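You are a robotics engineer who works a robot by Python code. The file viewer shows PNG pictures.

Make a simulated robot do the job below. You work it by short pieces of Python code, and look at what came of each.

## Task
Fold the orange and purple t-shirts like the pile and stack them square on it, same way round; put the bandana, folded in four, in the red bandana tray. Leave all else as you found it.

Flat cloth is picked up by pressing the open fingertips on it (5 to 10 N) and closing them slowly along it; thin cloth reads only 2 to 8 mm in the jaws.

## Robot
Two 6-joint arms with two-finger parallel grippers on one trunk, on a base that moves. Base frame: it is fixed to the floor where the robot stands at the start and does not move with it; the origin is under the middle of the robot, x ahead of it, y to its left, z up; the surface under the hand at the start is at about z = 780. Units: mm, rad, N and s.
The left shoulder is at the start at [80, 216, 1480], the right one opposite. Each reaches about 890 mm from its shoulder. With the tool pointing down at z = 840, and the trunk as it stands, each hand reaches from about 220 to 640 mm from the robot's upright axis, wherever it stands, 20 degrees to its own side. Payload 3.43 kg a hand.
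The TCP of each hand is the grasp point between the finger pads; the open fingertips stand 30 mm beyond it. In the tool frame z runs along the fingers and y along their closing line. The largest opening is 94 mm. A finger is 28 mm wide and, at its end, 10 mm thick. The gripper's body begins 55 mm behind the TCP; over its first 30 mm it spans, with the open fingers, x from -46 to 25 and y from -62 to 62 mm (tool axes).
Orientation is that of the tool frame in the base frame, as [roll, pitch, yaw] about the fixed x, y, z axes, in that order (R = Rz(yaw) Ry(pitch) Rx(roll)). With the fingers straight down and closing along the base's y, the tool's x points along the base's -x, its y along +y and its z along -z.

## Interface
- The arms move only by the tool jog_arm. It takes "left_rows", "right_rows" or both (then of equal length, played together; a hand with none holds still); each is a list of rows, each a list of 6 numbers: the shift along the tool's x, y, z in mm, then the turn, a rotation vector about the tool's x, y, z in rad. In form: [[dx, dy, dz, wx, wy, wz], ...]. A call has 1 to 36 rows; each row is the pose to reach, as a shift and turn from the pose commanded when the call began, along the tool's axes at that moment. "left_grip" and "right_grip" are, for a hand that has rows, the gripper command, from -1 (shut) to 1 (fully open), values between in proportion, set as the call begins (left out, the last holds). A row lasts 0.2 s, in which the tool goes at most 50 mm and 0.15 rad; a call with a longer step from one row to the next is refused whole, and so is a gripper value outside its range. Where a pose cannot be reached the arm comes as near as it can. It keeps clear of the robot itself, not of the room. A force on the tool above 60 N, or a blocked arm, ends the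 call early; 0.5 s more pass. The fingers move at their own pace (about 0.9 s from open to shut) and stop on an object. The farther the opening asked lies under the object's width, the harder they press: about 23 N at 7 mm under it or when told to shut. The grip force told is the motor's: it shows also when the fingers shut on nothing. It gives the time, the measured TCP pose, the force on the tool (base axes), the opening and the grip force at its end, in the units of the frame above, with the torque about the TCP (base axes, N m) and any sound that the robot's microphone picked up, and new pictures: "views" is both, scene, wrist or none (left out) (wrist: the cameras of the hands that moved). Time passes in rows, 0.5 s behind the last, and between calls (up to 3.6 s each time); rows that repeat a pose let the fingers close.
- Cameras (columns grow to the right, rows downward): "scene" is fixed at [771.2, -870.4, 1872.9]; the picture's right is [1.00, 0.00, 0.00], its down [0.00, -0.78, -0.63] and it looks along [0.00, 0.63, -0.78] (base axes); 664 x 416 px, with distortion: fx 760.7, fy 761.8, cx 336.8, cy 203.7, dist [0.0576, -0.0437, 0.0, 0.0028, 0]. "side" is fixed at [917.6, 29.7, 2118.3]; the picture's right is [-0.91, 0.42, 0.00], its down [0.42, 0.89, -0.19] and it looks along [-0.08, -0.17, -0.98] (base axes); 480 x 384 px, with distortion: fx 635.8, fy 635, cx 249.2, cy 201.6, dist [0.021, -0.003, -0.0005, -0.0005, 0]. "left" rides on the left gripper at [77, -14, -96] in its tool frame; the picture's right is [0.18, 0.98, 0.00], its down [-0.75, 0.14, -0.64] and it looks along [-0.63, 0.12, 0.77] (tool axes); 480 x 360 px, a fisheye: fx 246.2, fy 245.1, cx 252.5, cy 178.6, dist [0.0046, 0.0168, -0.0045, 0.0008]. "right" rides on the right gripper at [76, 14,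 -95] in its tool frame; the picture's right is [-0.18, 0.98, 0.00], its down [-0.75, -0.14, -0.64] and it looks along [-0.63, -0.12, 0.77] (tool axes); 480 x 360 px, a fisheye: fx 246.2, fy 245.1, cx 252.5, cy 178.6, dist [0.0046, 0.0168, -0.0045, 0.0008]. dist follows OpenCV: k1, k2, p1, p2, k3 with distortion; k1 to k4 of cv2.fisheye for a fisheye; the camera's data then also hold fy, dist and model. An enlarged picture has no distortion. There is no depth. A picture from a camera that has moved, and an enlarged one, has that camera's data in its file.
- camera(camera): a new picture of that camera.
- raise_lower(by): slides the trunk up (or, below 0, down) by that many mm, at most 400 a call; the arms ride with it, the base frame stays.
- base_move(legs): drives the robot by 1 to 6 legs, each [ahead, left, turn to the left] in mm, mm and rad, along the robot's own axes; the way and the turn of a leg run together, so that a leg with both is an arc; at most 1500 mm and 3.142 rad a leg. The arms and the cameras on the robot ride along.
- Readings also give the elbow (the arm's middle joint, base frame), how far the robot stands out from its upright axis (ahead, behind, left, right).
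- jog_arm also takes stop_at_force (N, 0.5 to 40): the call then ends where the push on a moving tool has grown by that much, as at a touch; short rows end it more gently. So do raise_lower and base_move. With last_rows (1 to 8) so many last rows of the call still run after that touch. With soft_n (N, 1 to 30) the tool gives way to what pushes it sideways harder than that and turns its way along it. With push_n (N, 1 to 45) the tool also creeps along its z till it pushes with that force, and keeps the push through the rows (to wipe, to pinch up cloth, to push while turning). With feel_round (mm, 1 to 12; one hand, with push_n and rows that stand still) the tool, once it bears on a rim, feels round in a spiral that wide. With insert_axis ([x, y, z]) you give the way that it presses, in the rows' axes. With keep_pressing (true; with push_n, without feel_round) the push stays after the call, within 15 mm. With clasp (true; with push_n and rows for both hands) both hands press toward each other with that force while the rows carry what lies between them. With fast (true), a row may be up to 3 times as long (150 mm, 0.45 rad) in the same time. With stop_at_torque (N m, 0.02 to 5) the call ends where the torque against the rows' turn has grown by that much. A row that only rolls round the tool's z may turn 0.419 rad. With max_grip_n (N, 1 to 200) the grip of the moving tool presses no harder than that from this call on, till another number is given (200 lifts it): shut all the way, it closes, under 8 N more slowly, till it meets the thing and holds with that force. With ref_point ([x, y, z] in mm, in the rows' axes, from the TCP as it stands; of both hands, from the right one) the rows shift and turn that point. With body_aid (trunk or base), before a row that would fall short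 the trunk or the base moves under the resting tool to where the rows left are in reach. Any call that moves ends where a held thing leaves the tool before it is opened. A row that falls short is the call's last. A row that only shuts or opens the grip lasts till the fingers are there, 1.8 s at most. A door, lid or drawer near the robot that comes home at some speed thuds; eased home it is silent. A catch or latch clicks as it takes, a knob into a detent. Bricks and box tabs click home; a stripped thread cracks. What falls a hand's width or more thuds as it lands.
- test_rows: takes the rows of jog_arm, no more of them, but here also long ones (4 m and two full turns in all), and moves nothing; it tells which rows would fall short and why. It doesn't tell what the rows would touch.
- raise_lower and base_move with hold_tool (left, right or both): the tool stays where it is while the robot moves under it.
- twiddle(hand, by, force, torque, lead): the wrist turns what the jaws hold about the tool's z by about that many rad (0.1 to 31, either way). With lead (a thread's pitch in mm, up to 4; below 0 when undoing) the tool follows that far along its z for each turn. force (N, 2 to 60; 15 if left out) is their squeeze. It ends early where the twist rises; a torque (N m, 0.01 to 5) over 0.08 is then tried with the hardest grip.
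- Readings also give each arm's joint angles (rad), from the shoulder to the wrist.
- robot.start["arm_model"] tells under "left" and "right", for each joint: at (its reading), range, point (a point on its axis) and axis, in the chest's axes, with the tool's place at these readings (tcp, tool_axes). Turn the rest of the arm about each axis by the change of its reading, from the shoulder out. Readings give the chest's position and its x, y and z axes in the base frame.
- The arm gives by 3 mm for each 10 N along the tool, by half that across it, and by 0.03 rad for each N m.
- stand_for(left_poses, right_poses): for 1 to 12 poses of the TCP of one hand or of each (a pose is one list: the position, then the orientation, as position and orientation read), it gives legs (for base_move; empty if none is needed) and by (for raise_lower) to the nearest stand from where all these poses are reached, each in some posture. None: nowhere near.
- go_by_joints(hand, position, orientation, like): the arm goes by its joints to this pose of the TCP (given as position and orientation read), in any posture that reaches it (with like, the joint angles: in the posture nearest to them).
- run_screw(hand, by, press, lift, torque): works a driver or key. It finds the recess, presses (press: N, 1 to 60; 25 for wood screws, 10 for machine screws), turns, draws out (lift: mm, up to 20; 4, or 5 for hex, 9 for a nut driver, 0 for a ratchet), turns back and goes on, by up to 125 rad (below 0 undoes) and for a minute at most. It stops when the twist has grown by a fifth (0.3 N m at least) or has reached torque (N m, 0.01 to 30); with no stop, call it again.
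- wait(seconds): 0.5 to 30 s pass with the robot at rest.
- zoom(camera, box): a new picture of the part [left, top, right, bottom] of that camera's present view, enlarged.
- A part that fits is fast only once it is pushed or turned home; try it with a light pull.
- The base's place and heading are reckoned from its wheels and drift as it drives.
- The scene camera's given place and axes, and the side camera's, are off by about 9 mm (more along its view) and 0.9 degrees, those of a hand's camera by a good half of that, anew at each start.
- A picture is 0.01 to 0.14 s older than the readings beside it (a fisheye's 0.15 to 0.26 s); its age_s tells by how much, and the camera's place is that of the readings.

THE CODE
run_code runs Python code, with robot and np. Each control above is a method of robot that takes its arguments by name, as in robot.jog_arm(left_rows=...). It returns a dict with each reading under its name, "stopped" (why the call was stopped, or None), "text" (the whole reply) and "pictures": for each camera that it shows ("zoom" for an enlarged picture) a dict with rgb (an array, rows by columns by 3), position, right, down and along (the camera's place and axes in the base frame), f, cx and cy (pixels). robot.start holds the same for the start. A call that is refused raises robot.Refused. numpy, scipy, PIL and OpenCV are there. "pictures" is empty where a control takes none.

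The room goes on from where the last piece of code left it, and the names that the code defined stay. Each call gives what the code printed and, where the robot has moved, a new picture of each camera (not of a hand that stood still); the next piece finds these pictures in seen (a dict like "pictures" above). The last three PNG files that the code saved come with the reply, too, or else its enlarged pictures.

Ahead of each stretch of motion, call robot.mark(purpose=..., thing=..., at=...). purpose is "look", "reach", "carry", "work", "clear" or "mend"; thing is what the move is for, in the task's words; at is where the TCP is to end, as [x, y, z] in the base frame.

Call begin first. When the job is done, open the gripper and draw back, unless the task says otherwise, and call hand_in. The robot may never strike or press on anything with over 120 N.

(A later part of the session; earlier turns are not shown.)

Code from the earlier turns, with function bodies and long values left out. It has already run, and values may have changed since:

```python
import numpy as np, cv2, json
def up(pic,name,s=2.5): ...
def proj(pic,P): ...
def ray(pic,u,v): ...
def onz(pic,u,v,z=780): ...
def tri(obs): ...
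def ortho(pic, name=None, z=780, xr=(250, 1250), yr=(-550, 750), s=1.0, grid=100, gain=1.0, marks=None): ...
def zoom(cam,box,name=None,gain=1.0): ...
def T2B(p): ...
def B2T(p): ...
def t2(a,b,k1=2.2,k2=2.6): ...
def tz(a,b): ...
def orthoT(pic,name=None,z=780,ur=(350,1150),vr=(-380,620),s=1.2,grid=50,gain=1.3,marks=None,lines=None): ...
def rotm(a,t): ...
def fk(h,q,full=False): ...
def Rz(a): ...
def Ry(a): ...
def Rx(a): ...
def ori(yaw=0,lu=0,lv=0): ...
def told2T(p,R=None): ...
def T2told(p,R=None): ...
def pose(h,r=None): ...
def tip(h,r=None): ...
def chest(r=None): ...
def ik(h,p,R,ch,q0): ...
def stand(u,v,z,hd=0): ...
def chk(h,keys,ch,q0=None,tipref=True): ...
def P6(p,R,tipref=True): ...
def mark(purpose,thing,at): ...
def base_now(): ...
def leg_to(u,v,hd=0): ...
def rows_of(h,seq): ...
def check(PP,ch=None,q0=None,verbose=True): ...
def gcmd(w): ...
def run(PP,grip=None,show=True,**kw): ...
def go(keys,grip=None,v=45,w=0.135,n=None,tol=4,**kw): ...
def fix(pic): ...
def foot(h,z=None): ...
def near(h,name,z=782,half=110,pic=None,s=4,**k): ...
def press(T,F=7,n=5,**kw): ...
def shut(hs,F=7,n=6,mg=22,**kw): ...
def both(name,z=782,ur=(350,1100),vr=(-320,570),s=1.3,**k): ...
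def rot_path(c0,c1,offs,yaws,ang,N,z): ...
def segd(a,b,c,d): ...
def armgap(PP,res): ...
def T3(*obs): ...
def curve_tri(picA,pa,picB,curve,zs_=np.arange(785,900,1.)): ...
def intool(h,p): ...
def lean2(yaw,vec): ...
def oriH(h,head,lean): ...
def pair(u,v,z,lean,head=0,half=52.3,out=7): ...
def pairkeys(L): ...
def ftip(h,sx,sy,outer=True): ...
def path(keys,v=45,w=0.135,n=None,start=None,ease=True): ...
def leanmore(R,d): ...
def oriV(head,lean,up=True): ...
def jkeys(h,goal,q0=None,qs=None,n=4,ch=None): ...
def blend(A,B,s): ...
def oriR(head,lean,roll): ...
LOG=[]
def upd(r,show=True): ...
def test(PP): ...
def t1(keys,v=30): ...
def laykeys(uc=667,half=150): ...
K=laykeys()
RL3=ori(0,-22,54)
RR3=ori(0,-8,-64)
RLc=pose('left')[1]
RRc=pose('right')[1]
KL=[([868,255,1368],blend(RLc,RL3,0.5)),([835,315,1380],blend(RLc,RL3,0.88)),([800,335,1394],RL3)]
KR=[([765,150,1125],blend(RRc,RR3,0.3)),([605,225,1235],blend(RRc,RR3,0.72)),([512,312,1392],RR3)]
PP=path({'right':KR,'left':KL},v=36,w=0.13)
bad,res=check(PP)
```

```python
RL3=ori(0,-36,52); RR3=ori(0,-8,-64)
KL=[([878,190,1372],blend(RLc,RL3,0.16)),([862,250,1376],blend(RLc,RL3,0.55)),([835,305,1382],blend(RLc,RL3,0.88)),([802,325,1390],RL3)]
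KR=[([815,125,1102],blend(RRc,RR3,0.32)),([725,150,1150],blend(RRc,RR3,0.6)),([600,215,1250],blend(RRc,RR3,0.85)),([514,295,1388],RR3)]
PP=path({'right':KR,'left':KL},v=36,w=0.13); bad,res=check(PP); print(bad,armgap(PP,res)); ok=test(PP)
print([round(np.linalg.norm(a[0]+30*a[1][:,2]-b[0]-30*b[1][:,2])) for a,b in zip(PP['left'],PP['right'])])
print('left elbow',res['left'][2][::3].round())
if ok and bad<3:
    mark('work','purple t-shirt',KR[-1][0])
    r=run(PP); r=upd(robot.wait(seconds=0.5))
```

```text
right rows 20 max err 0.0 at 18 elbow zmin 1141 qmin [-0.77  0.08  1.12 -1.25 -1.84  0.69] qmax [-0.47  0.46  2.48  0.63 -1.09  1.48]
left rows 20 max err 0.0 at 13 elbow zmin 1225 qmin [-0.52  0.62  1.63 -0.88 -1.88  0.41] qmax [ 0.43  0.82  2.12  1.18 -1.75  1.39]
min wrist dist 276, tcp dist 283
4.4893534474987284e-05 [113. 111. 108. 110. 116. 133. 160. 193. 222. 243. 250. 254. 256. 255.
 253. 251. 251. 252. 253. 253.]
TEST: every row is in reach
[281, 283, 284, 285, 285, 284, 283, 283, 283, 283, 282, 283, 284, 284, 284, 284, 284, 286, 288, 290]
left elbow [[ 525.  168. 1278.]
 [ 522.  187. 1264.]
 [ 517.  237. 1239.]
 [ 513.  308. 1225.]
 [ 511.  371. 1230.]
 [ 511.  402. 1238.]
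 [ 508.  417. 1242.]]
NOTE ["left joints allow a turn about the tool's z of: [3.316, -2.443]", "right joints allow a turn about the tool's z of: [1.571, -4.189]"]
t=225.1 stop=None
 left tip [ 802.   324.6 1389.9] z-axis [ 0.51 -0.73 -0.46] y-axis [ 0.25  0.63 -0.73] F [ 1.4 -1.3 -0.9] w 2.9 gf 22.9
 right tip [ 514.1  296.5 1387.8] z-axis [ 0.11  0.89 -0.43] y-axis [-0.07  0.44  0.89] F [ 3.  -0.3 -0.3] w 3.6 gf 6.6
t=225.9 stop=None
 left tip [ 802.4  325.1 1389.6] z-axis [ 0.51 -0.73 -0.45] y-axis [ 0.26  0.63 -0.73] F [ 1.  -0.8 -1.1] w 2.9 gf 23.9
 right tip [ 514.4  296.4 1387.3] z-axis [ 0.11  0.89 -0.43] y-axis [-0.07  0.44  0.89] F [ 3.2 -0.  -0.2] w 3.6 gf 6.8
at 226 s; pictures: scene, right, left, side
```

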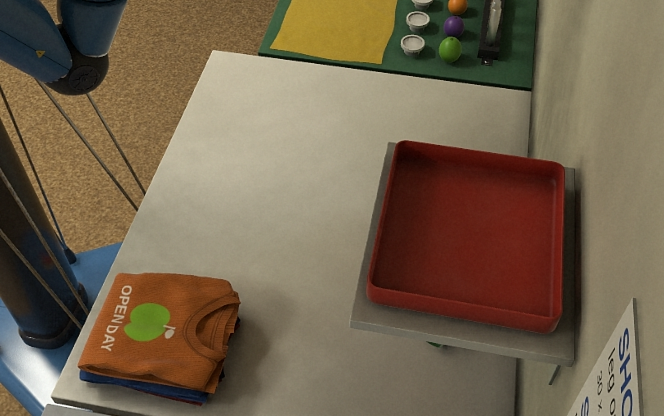

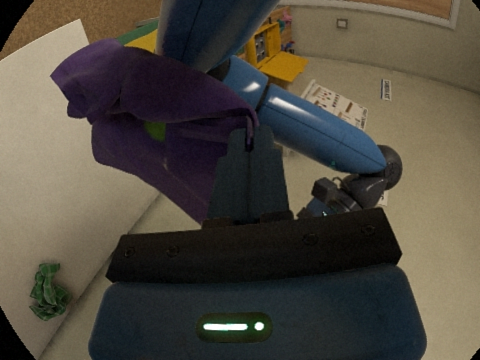

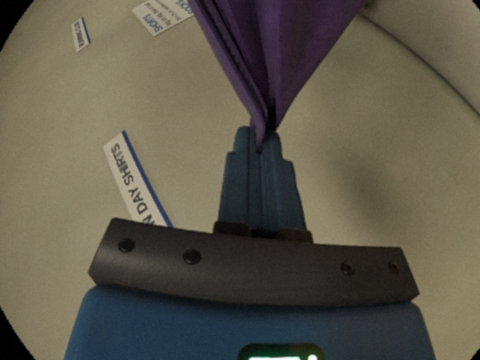

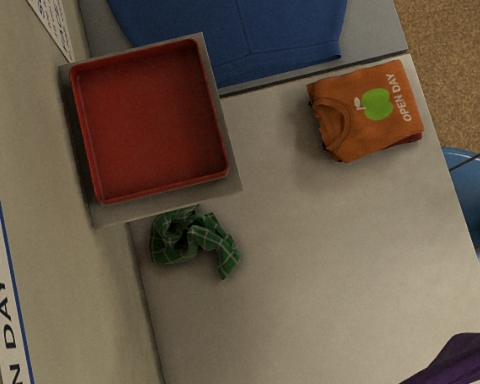

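```python
ra=fix(zoom('right',[30,10,290,240],'a.png',1.9)); la=fix(zoom('left',[150,0,390,180],'b.png',1.9)); da=zoom('side',[380,310,480,384],'c.png',1.8)
print(LOG[-1])
```

```text
time_s: 225.9
left_position: [825.2, 199.8, 1403.1]
left_orientation: [-2.121, 0.532, -3.018]
left_ft_force: [0.8, -1.0, -1.1]
left_mean force: [1.18, -1.55, -1.14]
left_wrist_torque: [-0.08, 0.07, -0.17]
left_gripper_width: 2.9
left_finger_force: 23.9
left_joint angles: [0.428, 0.682, 0.0, 1.927, 1.176, -1.883, 0.412]
left_elbow: [562.0, 319.0, 1241.0]
right_position: [539.6, 172.9, 1400.3]
right_orientation: [2.021, 0.112, 2.889]
right_ft_force: [3.1, -0.6, -0.2]
right_mean force: [3.0, -0.57, -0.35]
right_wrist_torque: [-0.07, 0.03, 0.18]
right_gripper_width: 3.6
right_finger_force: 6.8
right_joint angles: [-0.766, 0.447, 0.0, 2.466, 0.627, -1.836, 1.299]
right_elbow: [393.0, -63.0, 1188.0]
trunk travel left (down, up): [-831.0, 9.0]
robot x, y, heading: [192.8, 57.5, -0.178]
stands out: [620.0, 400.0, 460.0, 370.0]
chest position: [195.6, 58.7, 1499.0]
chest axes: [[0.9837, -0.1797, -0.0004], [0.1797, 0.9837, 0.0], [0.0004, 0.0, 1.0]]
at 227 s; pictures: a.png, b.png, c.png
```

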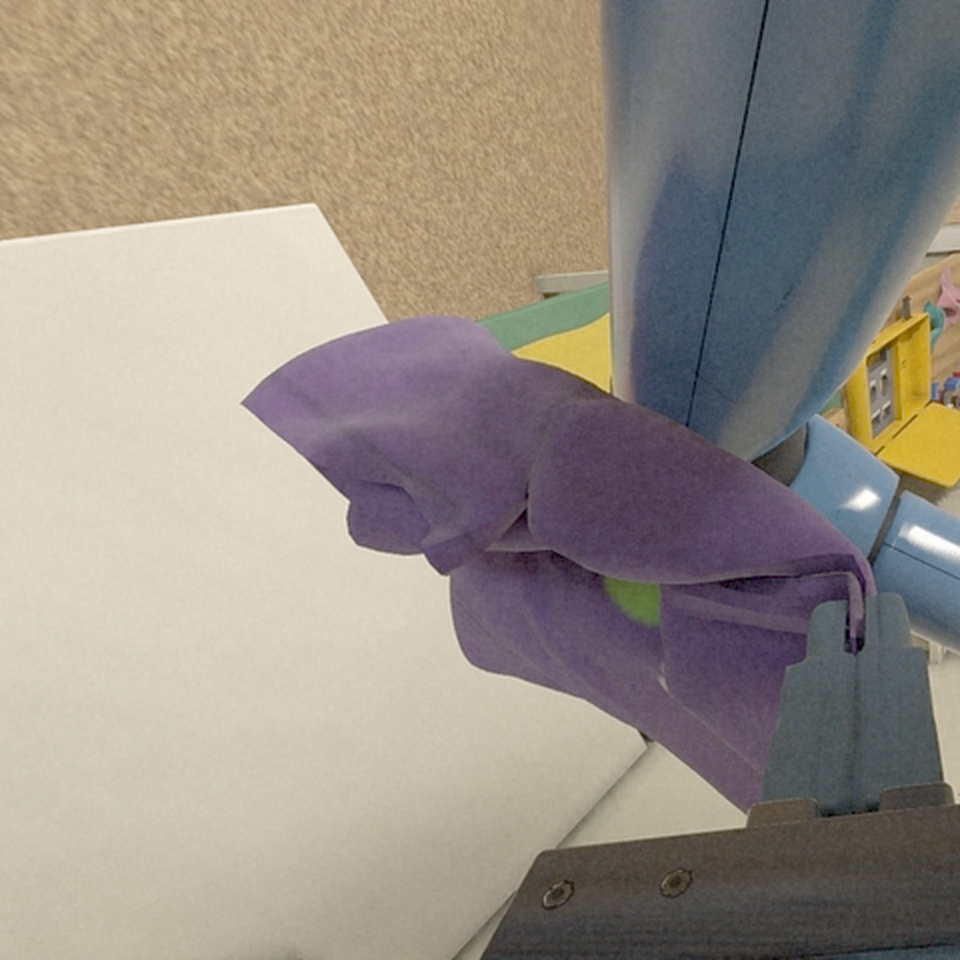

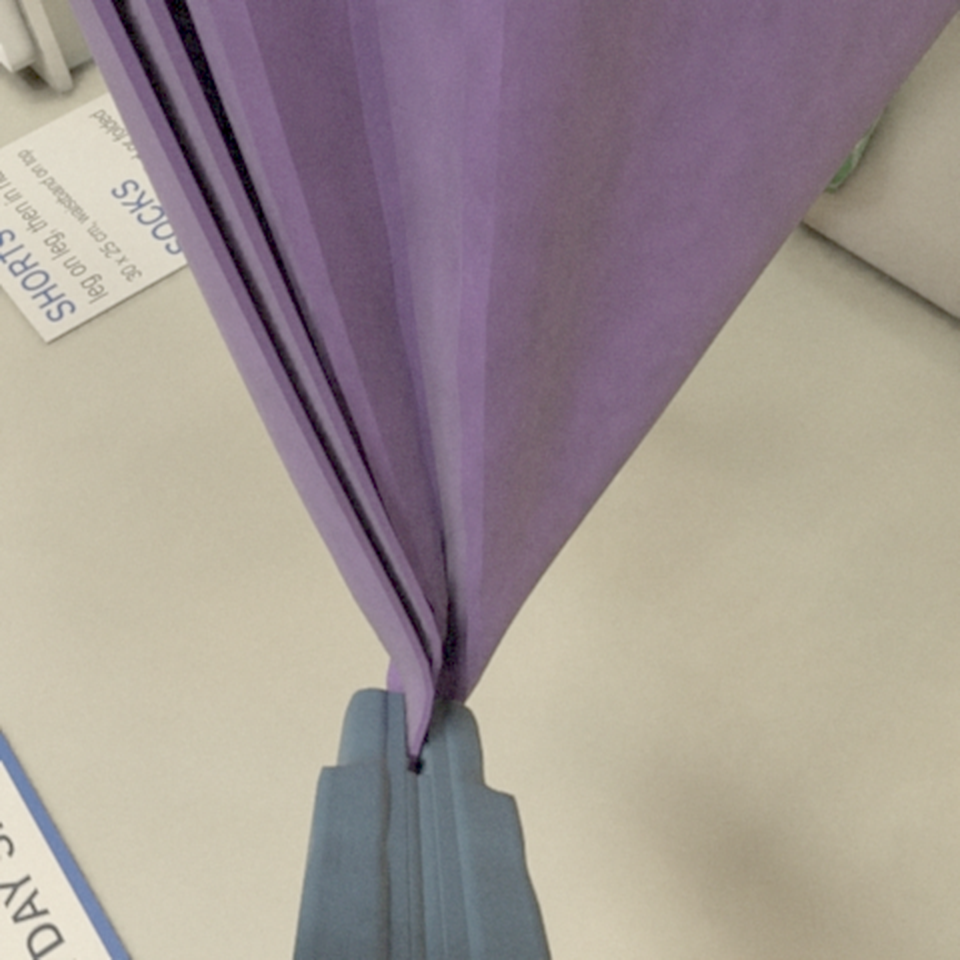

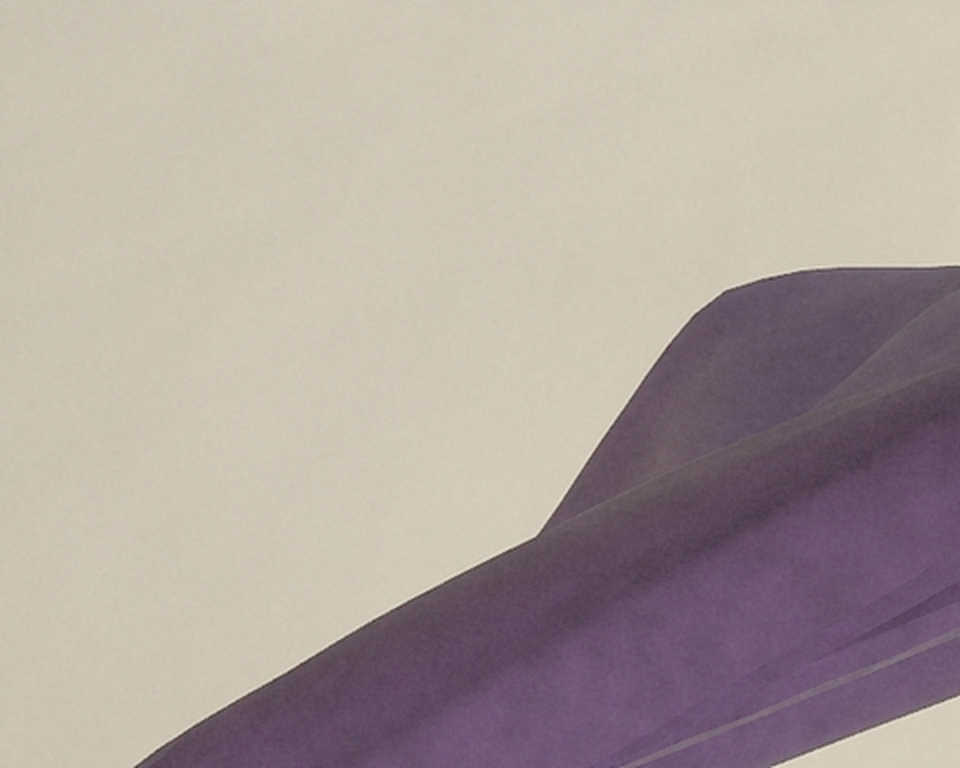

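```python
mark('carry','purple t-shirt',[514,466,1262])
leg=leg_to(192,262,0); print(leg)
r=upd(robot.base_move(legs=[leg]))
r=upd(robot.raise_lower(by=-128)); print(base_now())
ra=fix(zoom('right',[10,0,290,240],'a.png',1.9)); sa=zoom('scene',[200,0,440,150],'b.png',1.8)
```

```text
[1.7366392407777171, 167.95209485145233, -0.0017689129554159522]
t=229.7 stop=None
 left tip [ 804.7  492.4 1389.1] z-axis [ 0.51 -0.74 -0.45] y-axis [ 0.26  0.63 -0.74] F [ 1.6 -0.8  0.4] w 2.9 gf 22.6
 right tip [ 516.7  464.5 1386.9] z-axis [ 0.12  0.89 -0.43] y-axis [-0.07  0.44  0.89] F [ 2.3 -0.9 -1. ] w 3.6 gf 6.7
t=232.4 stop=None
 left tip [ 804.   489.4 1262.1] z-axis [ 0.5  -0.74 -0.45] y-axis [ 0.26  0.63 -0.73] F [ 0.6 -1.4 -1.5] w 2.9 gf 23.1
 right tip [ 517.2  462.  1259.7] z-axis [ 0.12  0.89 -0.43] y-axis [-0.07  0.44  0.89] F [ 2.2 -1.2 -2.3] w 3.6 gf 6.5
[195.32754399 261.62592006  -0.47160655]
at 234 s; pictures: scene, right, left, side, a.png, b.png
```

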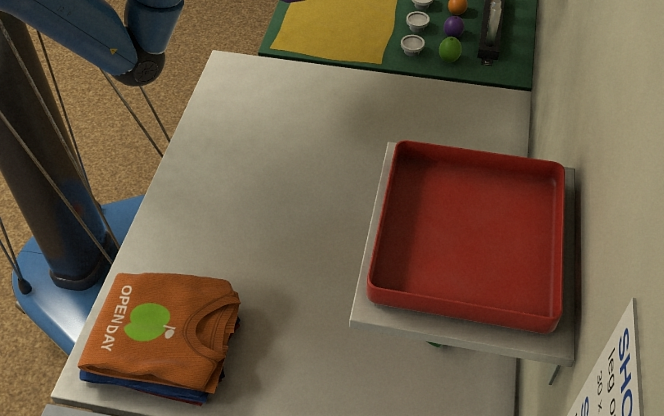

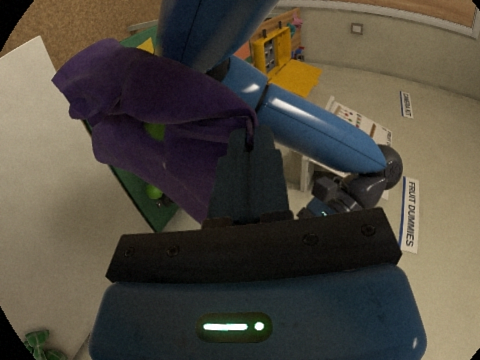

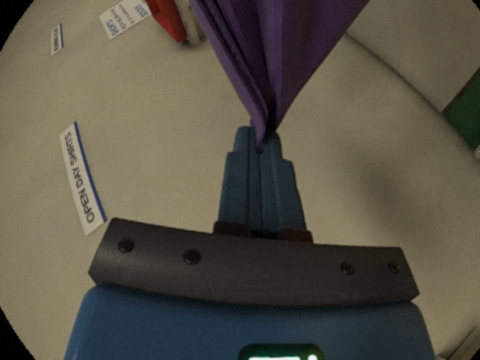

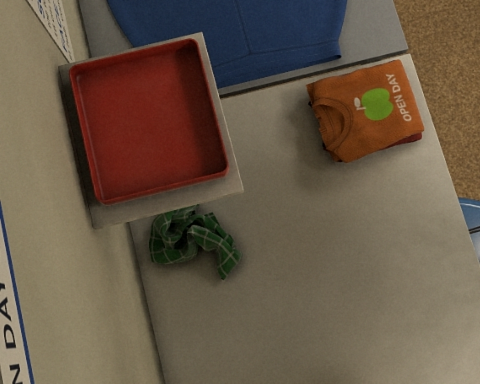

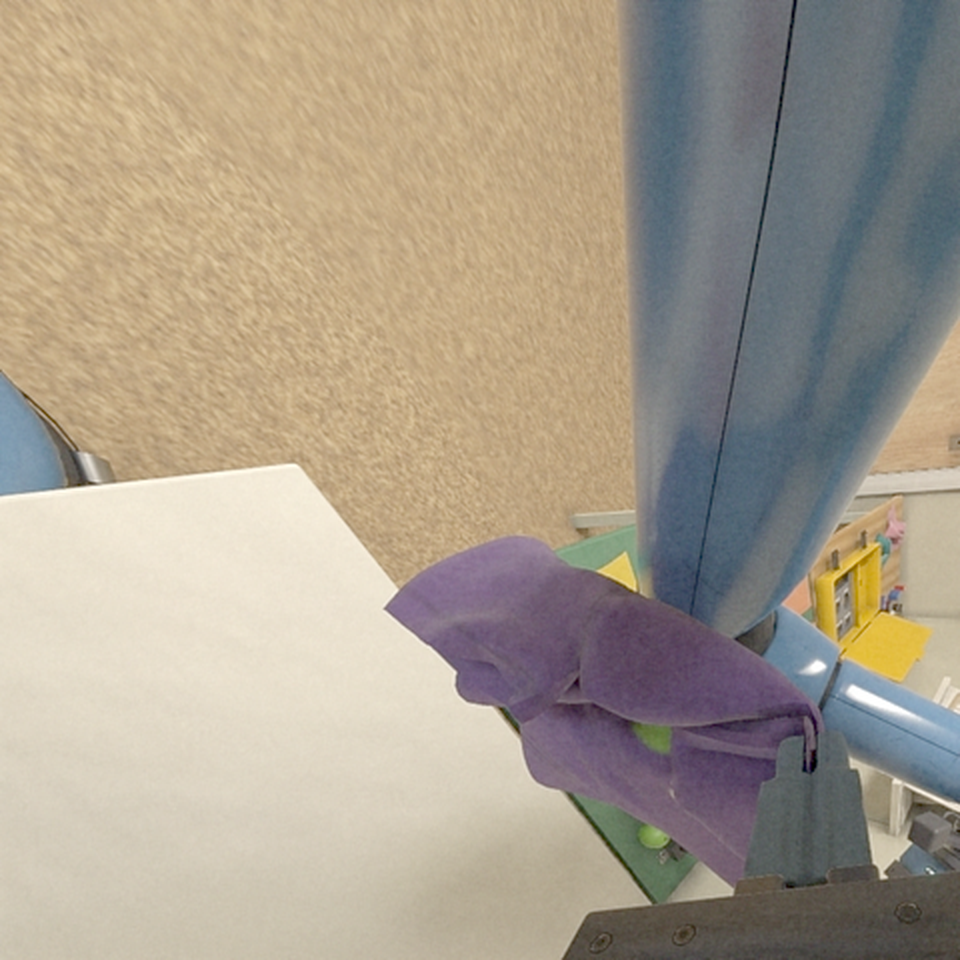

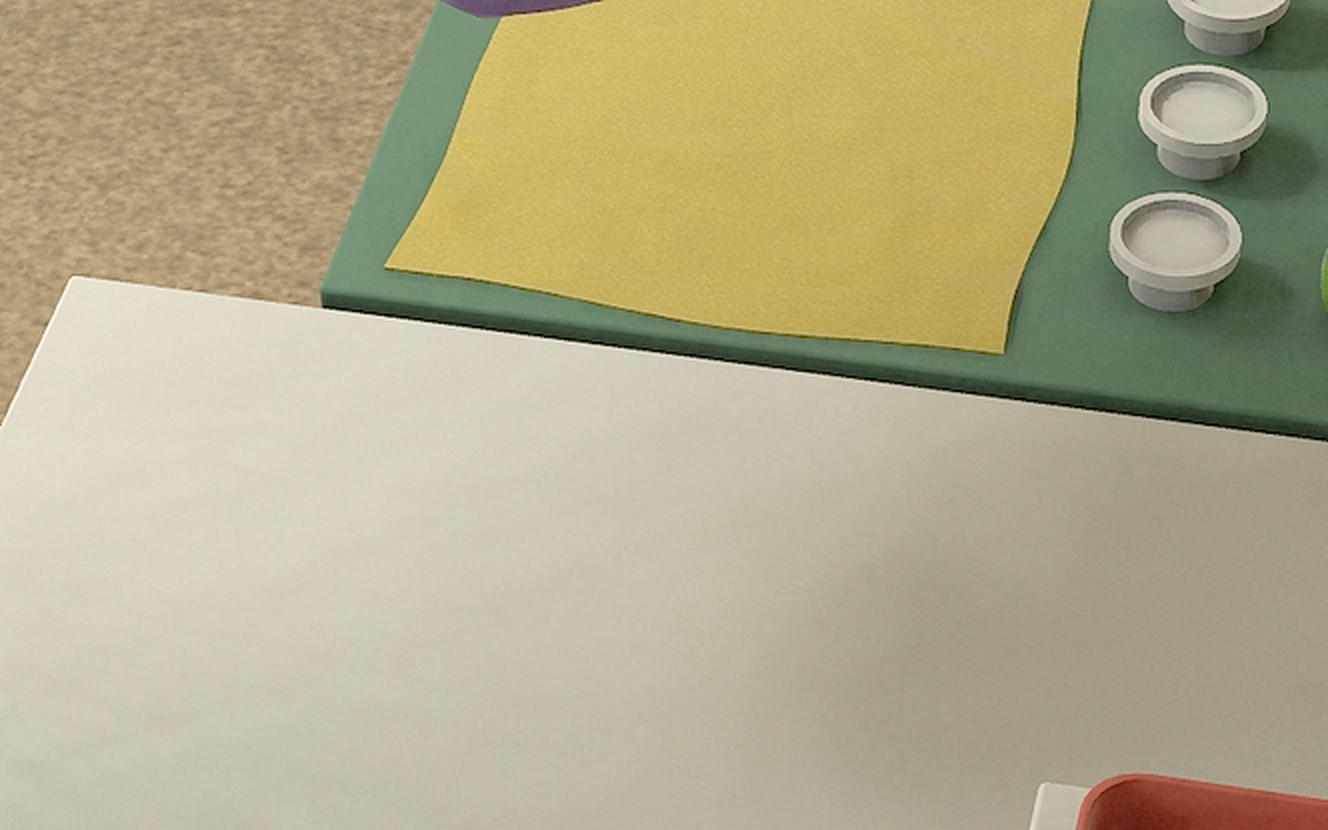

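```python
print(T3((ra,385,608),(sa,490,16)))
for z in(820,850,880,910): print(z,B2T(onz(sa,490/2,16/2,z)).round(),B2T(onz(sa,340,0,z)).round(),[B2T(onz(ra,x/2,y/2,z)).round() for x,y in[(385,608),(458,695),(525,722),(545,785)]])
ra=fix(zoom('right',[40,30,200,190],'a.png',2.0))
```

```text
(array([536., 523., 904.]), array([54.9, 54.9]))
820 [550. 676. 820.] [624. 701. 820.] [array([499., 522., 820.]), array([581., 520., 820.]), array([636., 556., 820.]), array([712., 528., 820.])]
850 [560. 636. 850.] [633. 660. 850.] [array([494., 512., 850.]), array([571., 510., 850.]), array([623., 544., 850.]), array([695., 518., 850.])]
880 [571. 597. 880.] [641. 620. 880.] [array([490., 502., 880.]), array([562., 501., 880.]), array([611., 533., 880.]), array([677., 508., 880.])]
910 [581. 557. 910.] [649. 579. 910.] [array([486., 493., 910.]), array([553., 491., 910.]), array([598., 521., 910.]), array([660., 498., 910.])]
at 234 s; pictures: a.png
```

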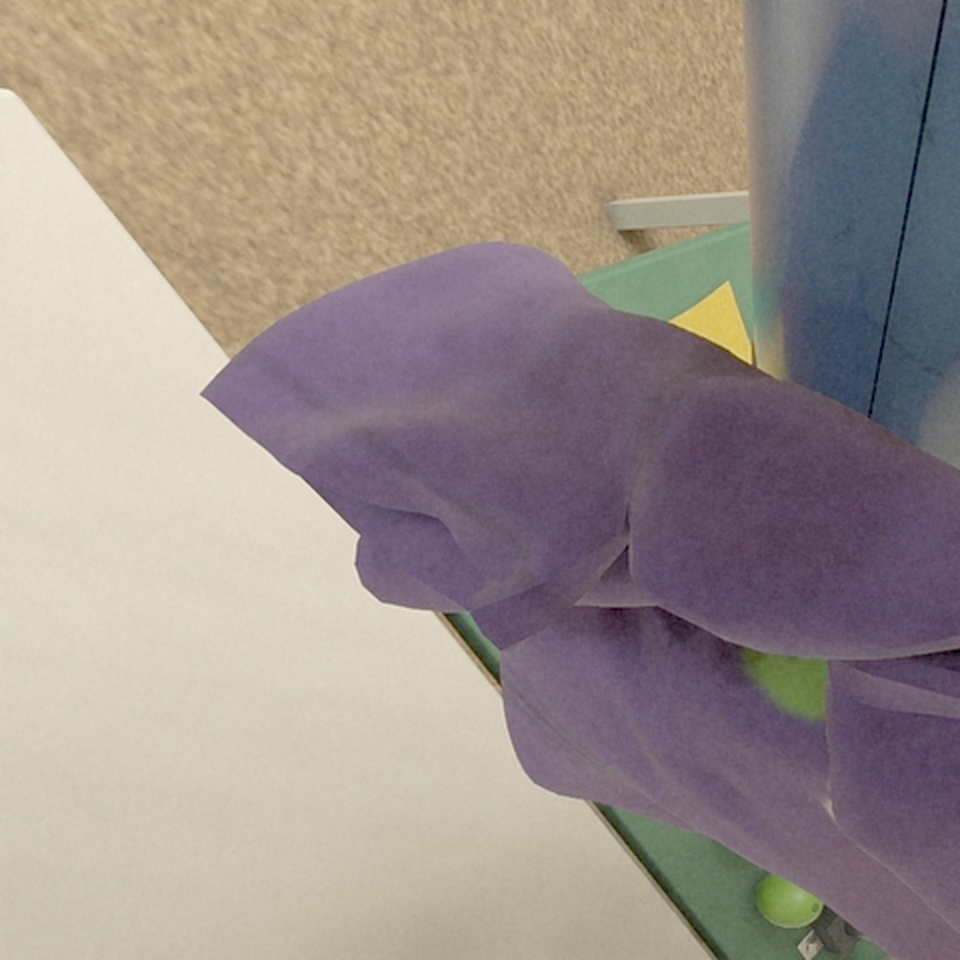

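```python
zoom('right',[205,85,285,165],'a.png',2.2); zoom('right',[110,60,290,230],'b.png',2.2)
```

```text
at 234 s; pictures: a.png, b.png
```

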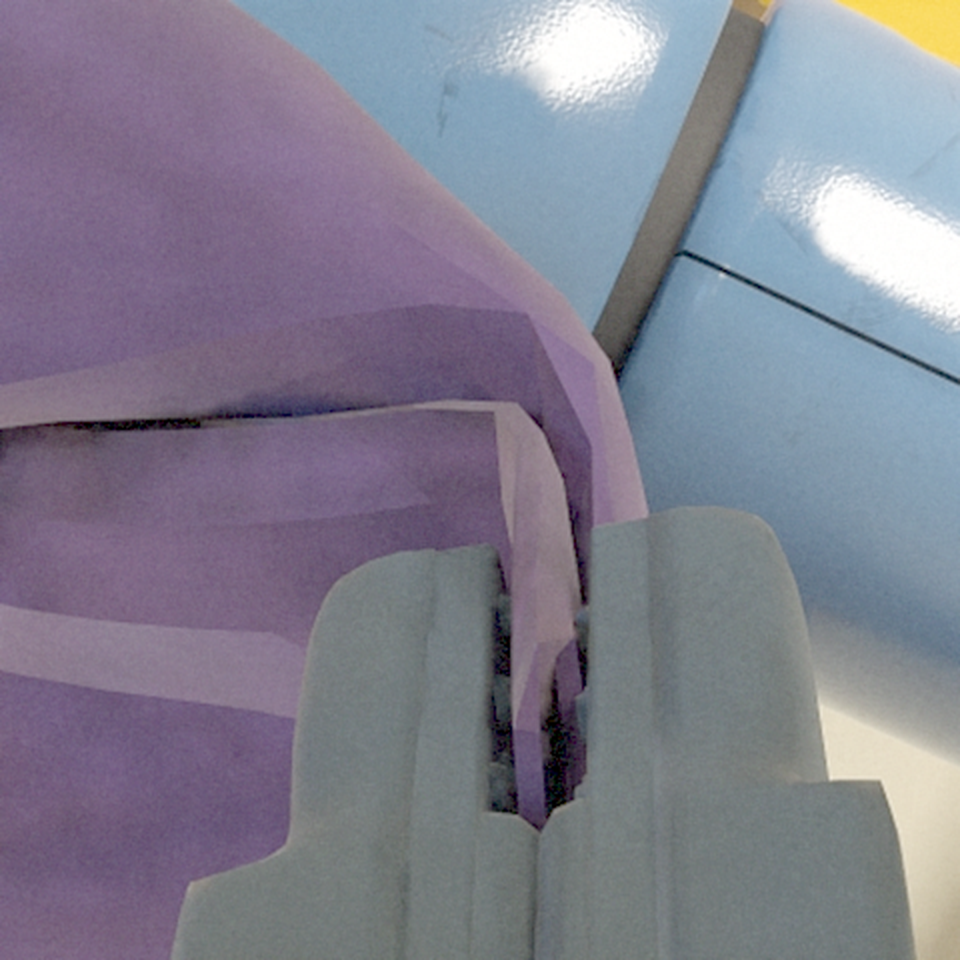

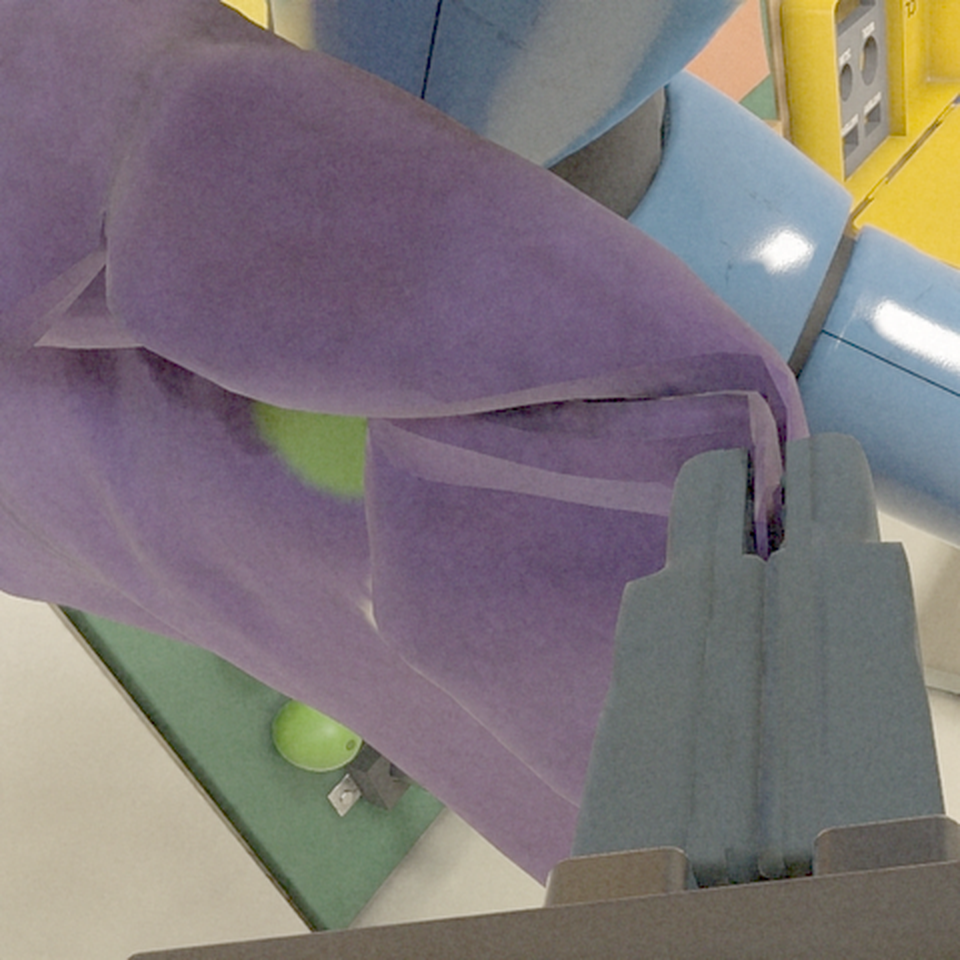

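```python
RLn=pose('left')[1]; RRn=pose('right')[1]
RL4=ori(0,-30,46); RR4=ori(0,-22,-56)
KL=[([806,440,1275],RL4),([816,425,1278],RL4)]
KR=[([516,420,1273],RR4),([507,410,1276],RR4)]
PP=path({'right':KR,'left':KL},v=[25,6],w=0.12); bad,res=check(PP); print(bad,armgap(PP,res)); ok=test(PP)
print([round(np.linalg.norm(a[0]+30*a[1][:,2]-b[0]-30*b[1][:,2])) for a,b in zip(PP['left'],PP['right'])])
if ok and bad<3:
    mark('mend','purple t-shirt',KR[-1][0])
    r=run(PP); r=upd(robot.wait(seconds=0.5))
    zoom('right',[205,85,285,165],'a.png',2.2); zoom('right',[10,0,290,240],'b.png',2.0)
```

```text
right rows 7 max err 30.9 at 6 elbow zmin 1063 qmin [-0.81  0.46  2.5   0.41 -2.01  1.18] qmax [-0.78  0.5   2.57  0.57 -1.9   1.28]
left rows 7 max err 0.7 at 2 elbow zmin 1118 qmin [ 0.25  0.7   1.92  1.01 -2.01  0.45] qmax [ 0.4   0.79  1.95  1.15 -1.92  0.55]
min wrist dist 431, tcp dist 287
30.908313144161458 [254. 256. 259. 260. 261. 263. 264.]
TEST: right hand would fall short: row 3, 4, 5, 6, 7 (row 3: joint 3, 5 at its end (1 is at the shoulder); short by 18.0 mm and 0.087 rad; no clear posture reaches the last pose from here; it does with the base -100.0 mm ahead and 0.0 to the left; it does with the tool turned by [0.297, 0.087, 0.419] rad about the base axes; with body_aid the robot looks for a place from which the rows are in reach)
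[288, 289, 291, 293, 297, 303, 309]
at 234 s; pictures: scene, side
```

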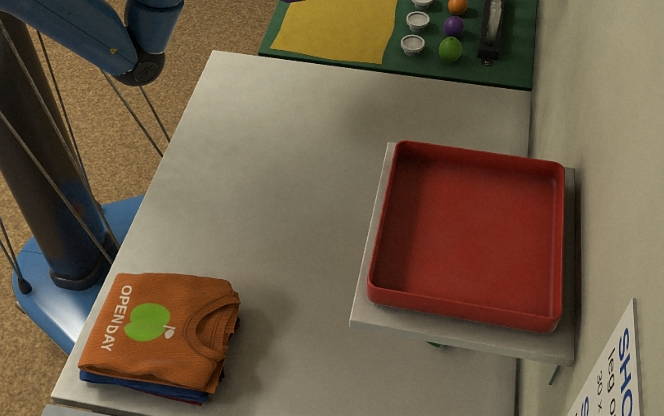

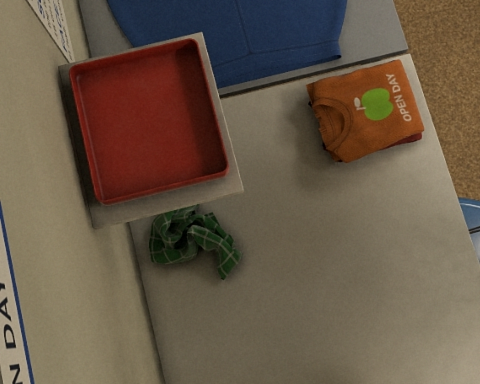

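```python
RL4=ori(0,-36,48); RR4=ori(0,-26,-60)
KL=[([858,455,1262],RL4),([868,440,1262],RL4)]
KR=[([568,440,1260],RR4),([560,425,1260],RR4)]
PP=path({'right':KR,'left':KL},v=[25,6],w=0.12); bad,res=check(PP); print(bad,armgap(PP,res)); ok=test(PP)
print([round(np.linalg.norm(a[0]+30*a[1][:,2]-b[0]-30*b[1][:,2])) for a,b in zip(PP['left'],PP['right'])])
if ok and bad<3:
    mark('mend','purple t-shirt',KR[-1][0])
    r=run(PP); r=upd(robot.wait(seconds=0.5))
    zoom('right',[205,85,285,165],'a.png',2.2); zoom('right',[10,0,290,240],'b.png',2.0)
```

```text
right rows 8 max err 0.0 at 5 elbow zmin 1052 qmin [-0.77  0.41  2.47  0.38 -1.84  1.07] qmax [-0.74  0.45  2.55  0.58 -1.8   1.25]
left rows 8 max err 0.0 at 4 elbow zmin 1117 qmin [ 0.26  0.7   1.78  0.97 -1.88  0.37] qmax [ 0.4   0.77  1.9   1.14 -1.81  0.4 ]
min wrist dist 451, tcp dist 286
3.588607338423057e-05 [248. 241. 234. 233. 234. 236. 238. 240.]
TEST: every row is in reach
[288, 287, 288, 292, 296, 300, 305, 308]
NOTE ["left joints allow a turn about the tool's z of: [3.316, -2.618]", "right joints allow a turn about the tool's z of: [1.92, -4.014]"]
t=236.1 stop=None
 left tip [ 868.   439.9 1262.1] z-axis [ 0.52 -0.69 -0.5 ] y-axis [ 0.24  0.68 -0.7 ] F [-2.1  0.3 -0.4] w 2.9 gf 23.1
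 right tip [ 560.7  424.6 1259.7] z-axis [ 0.37  0.83 -0.42] y-axis [-0.21  0.51  0.83] F [ 5.   0.6 -1.2] w 3.6 gf 6.7
t=236.8 stop=None
 left tip [ 868.   439.8 1262. ] z-axis [ 0.52 -0.69 -0.5 ] y-axis [ 0.24  0.68 -0.7 ] F [-2.2  0.2 -0.3] w 2.9 gf 23.1
 right tip [ 560.4  424.2 1259.3] z-axis [ 0.37  0.83 -0.42] y-axis [-0.21  0.51  0.83] F [ 5.7  0.8 -1.3] w 3.6 gf 7.1
at 238 s; pictures: scene, right, left, side, a.png, b.png
```

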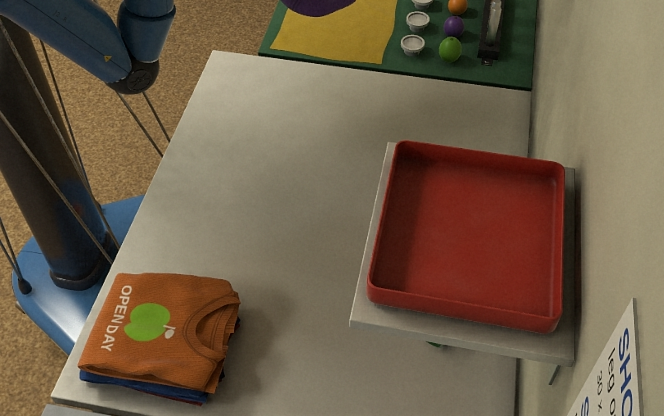

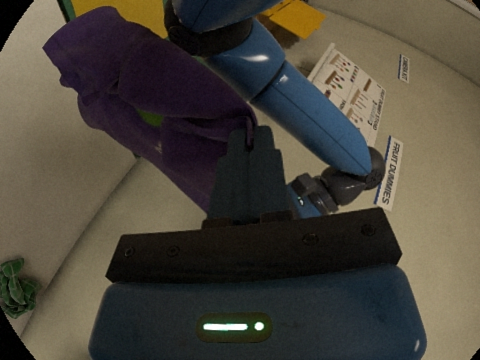

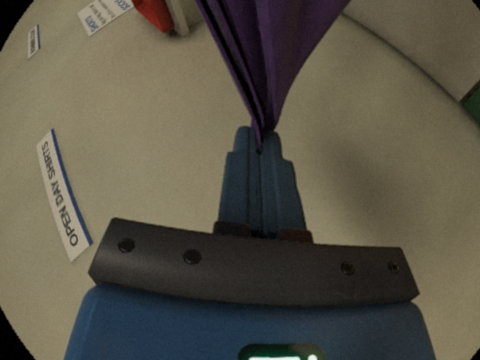

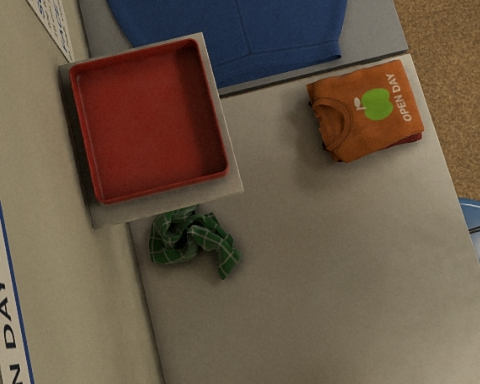

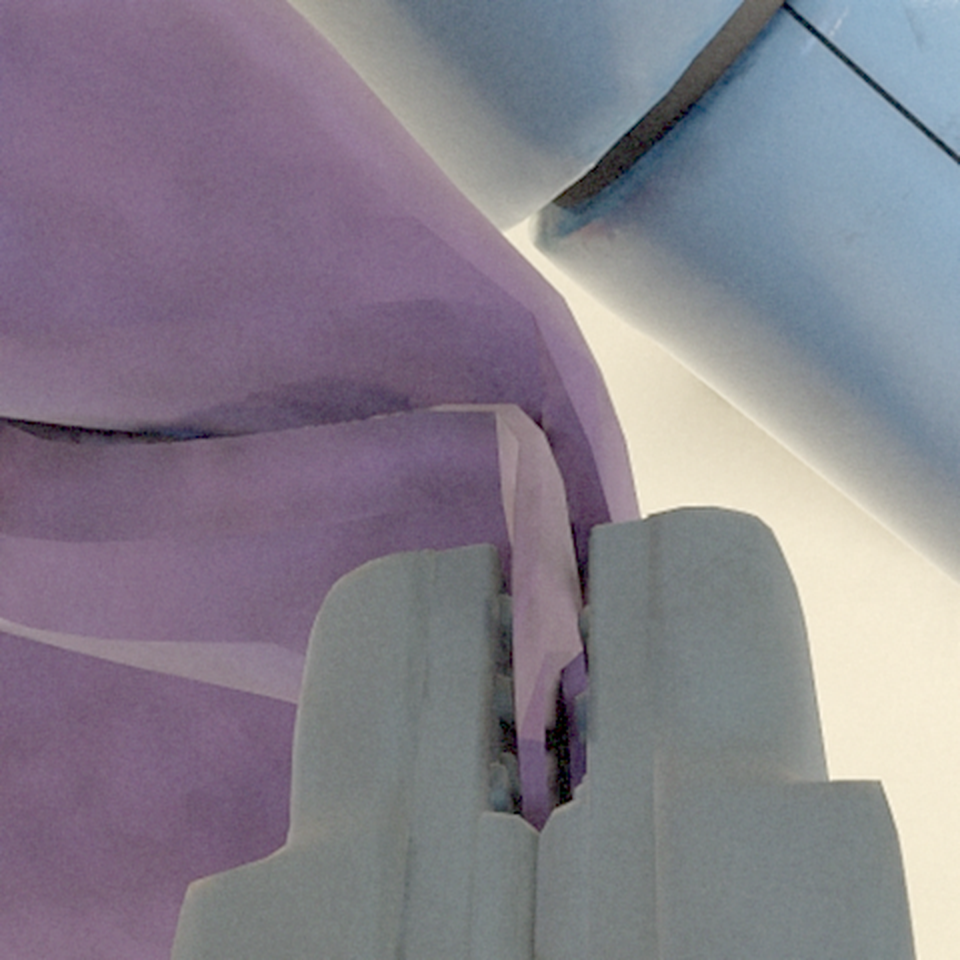

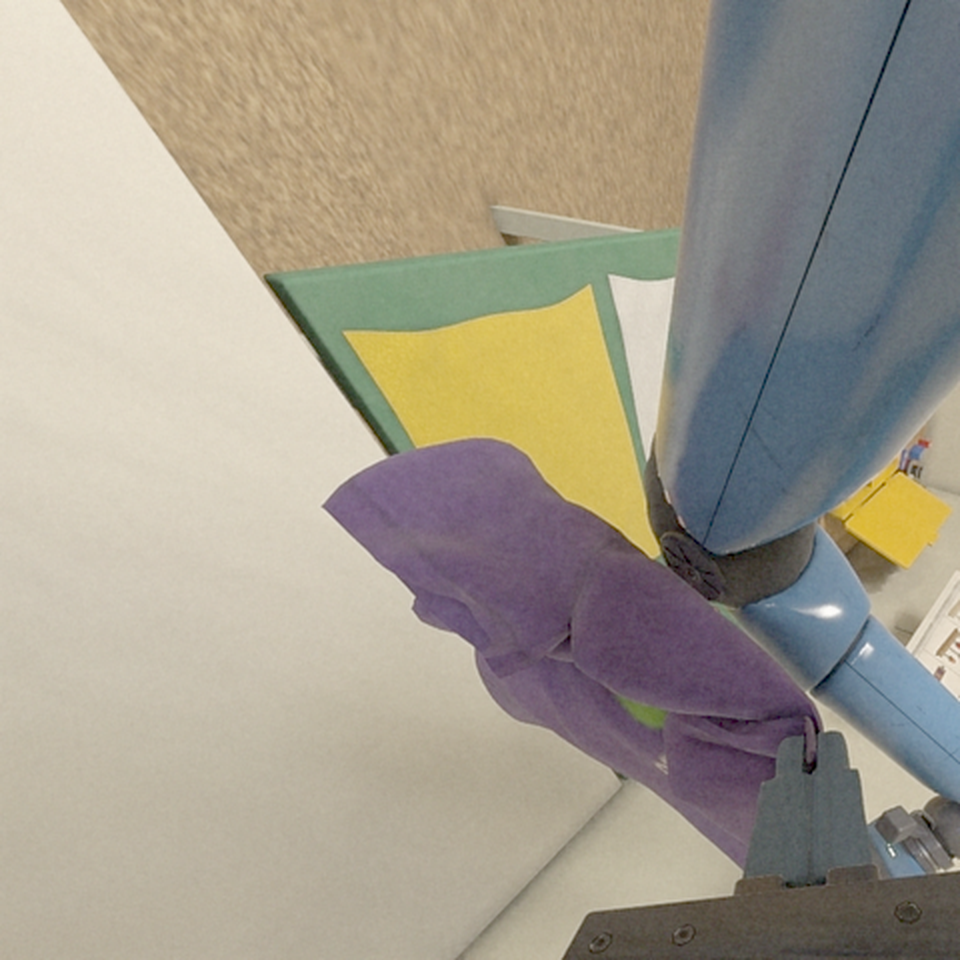

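```python
KL=[([835,390,1120],ori(0,-30,36)),([815,290,950],ori(0,-26,15)),([800,190,803],ori(0,-25,-4))]
KR=[([555,378,1118],ori(0,-12,-56)),([540,285,950],ori(0,-5,-50)),([532,185,803],ori(0,0,-48))]
PP=path({'right':KR,'left':KL},v=38,w=0.12); bad,res=check(PP); print(bad,armgap(PP,res)); ok=test(PP)
if ok and bad<3:
    mark('mend','purple t-shirt',KR[-1][0])
    r=run(PP)
    zoom('right',[160,40,340,200],'a.png',2.0); zoom('scene',[160,40,400,200],'b.png',1.6); zoom('side',[240,230,480,384],'c.png',1.8)
```

```text
right rows 15 max err 0.0 at 12 elbow zmin 1006 qmin [-0.71 -0.28  1.78  0.45 -1.8  -0.12] qmax [ 0.13  0.35  2.54  0.85 -1.59  1.07]
left rows 15 max err 0.0 at 4 elbow zmin 1042 qmin [-0.61  0.34  1.01 -0.33 -1.82  0.24] qmax [ 0.25  0.73  1.88  0.94 -1.2   0.69]
min wrist dist 242, tcp dist 257
1.0611815108674776e-05 [233. 222. 211. 203. 196. 192. 190. 191. 194. 198. 204. 210. 215. 218.
 218.]
TEST: every row is in reach
NOTE ["left joints allow a turn about the tool's z of: [3.665, -2.269]", "right joints allow a turn about the tool's z of: [3.142, -2.793]"]
t=241.9 stop=None
 left tip [801.3 193.3 801.4] z-axis [ 0.42  0.07 -0.9 ] y-axis [-0.01  1.    0.07] F [-0.3 -2.   1.6] w 2.9 gf 22.4
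 right tip [530.3 185.9 803.2] z-axis [-0.01  0.74 -0.67] y-axis [-0.    0.67  0.74] F [ 1.3  0.  -1.7] w 3.6 gf 6.5
at 242 s; pictures: scene, right, left, side, a.png, b.png, c.png
```

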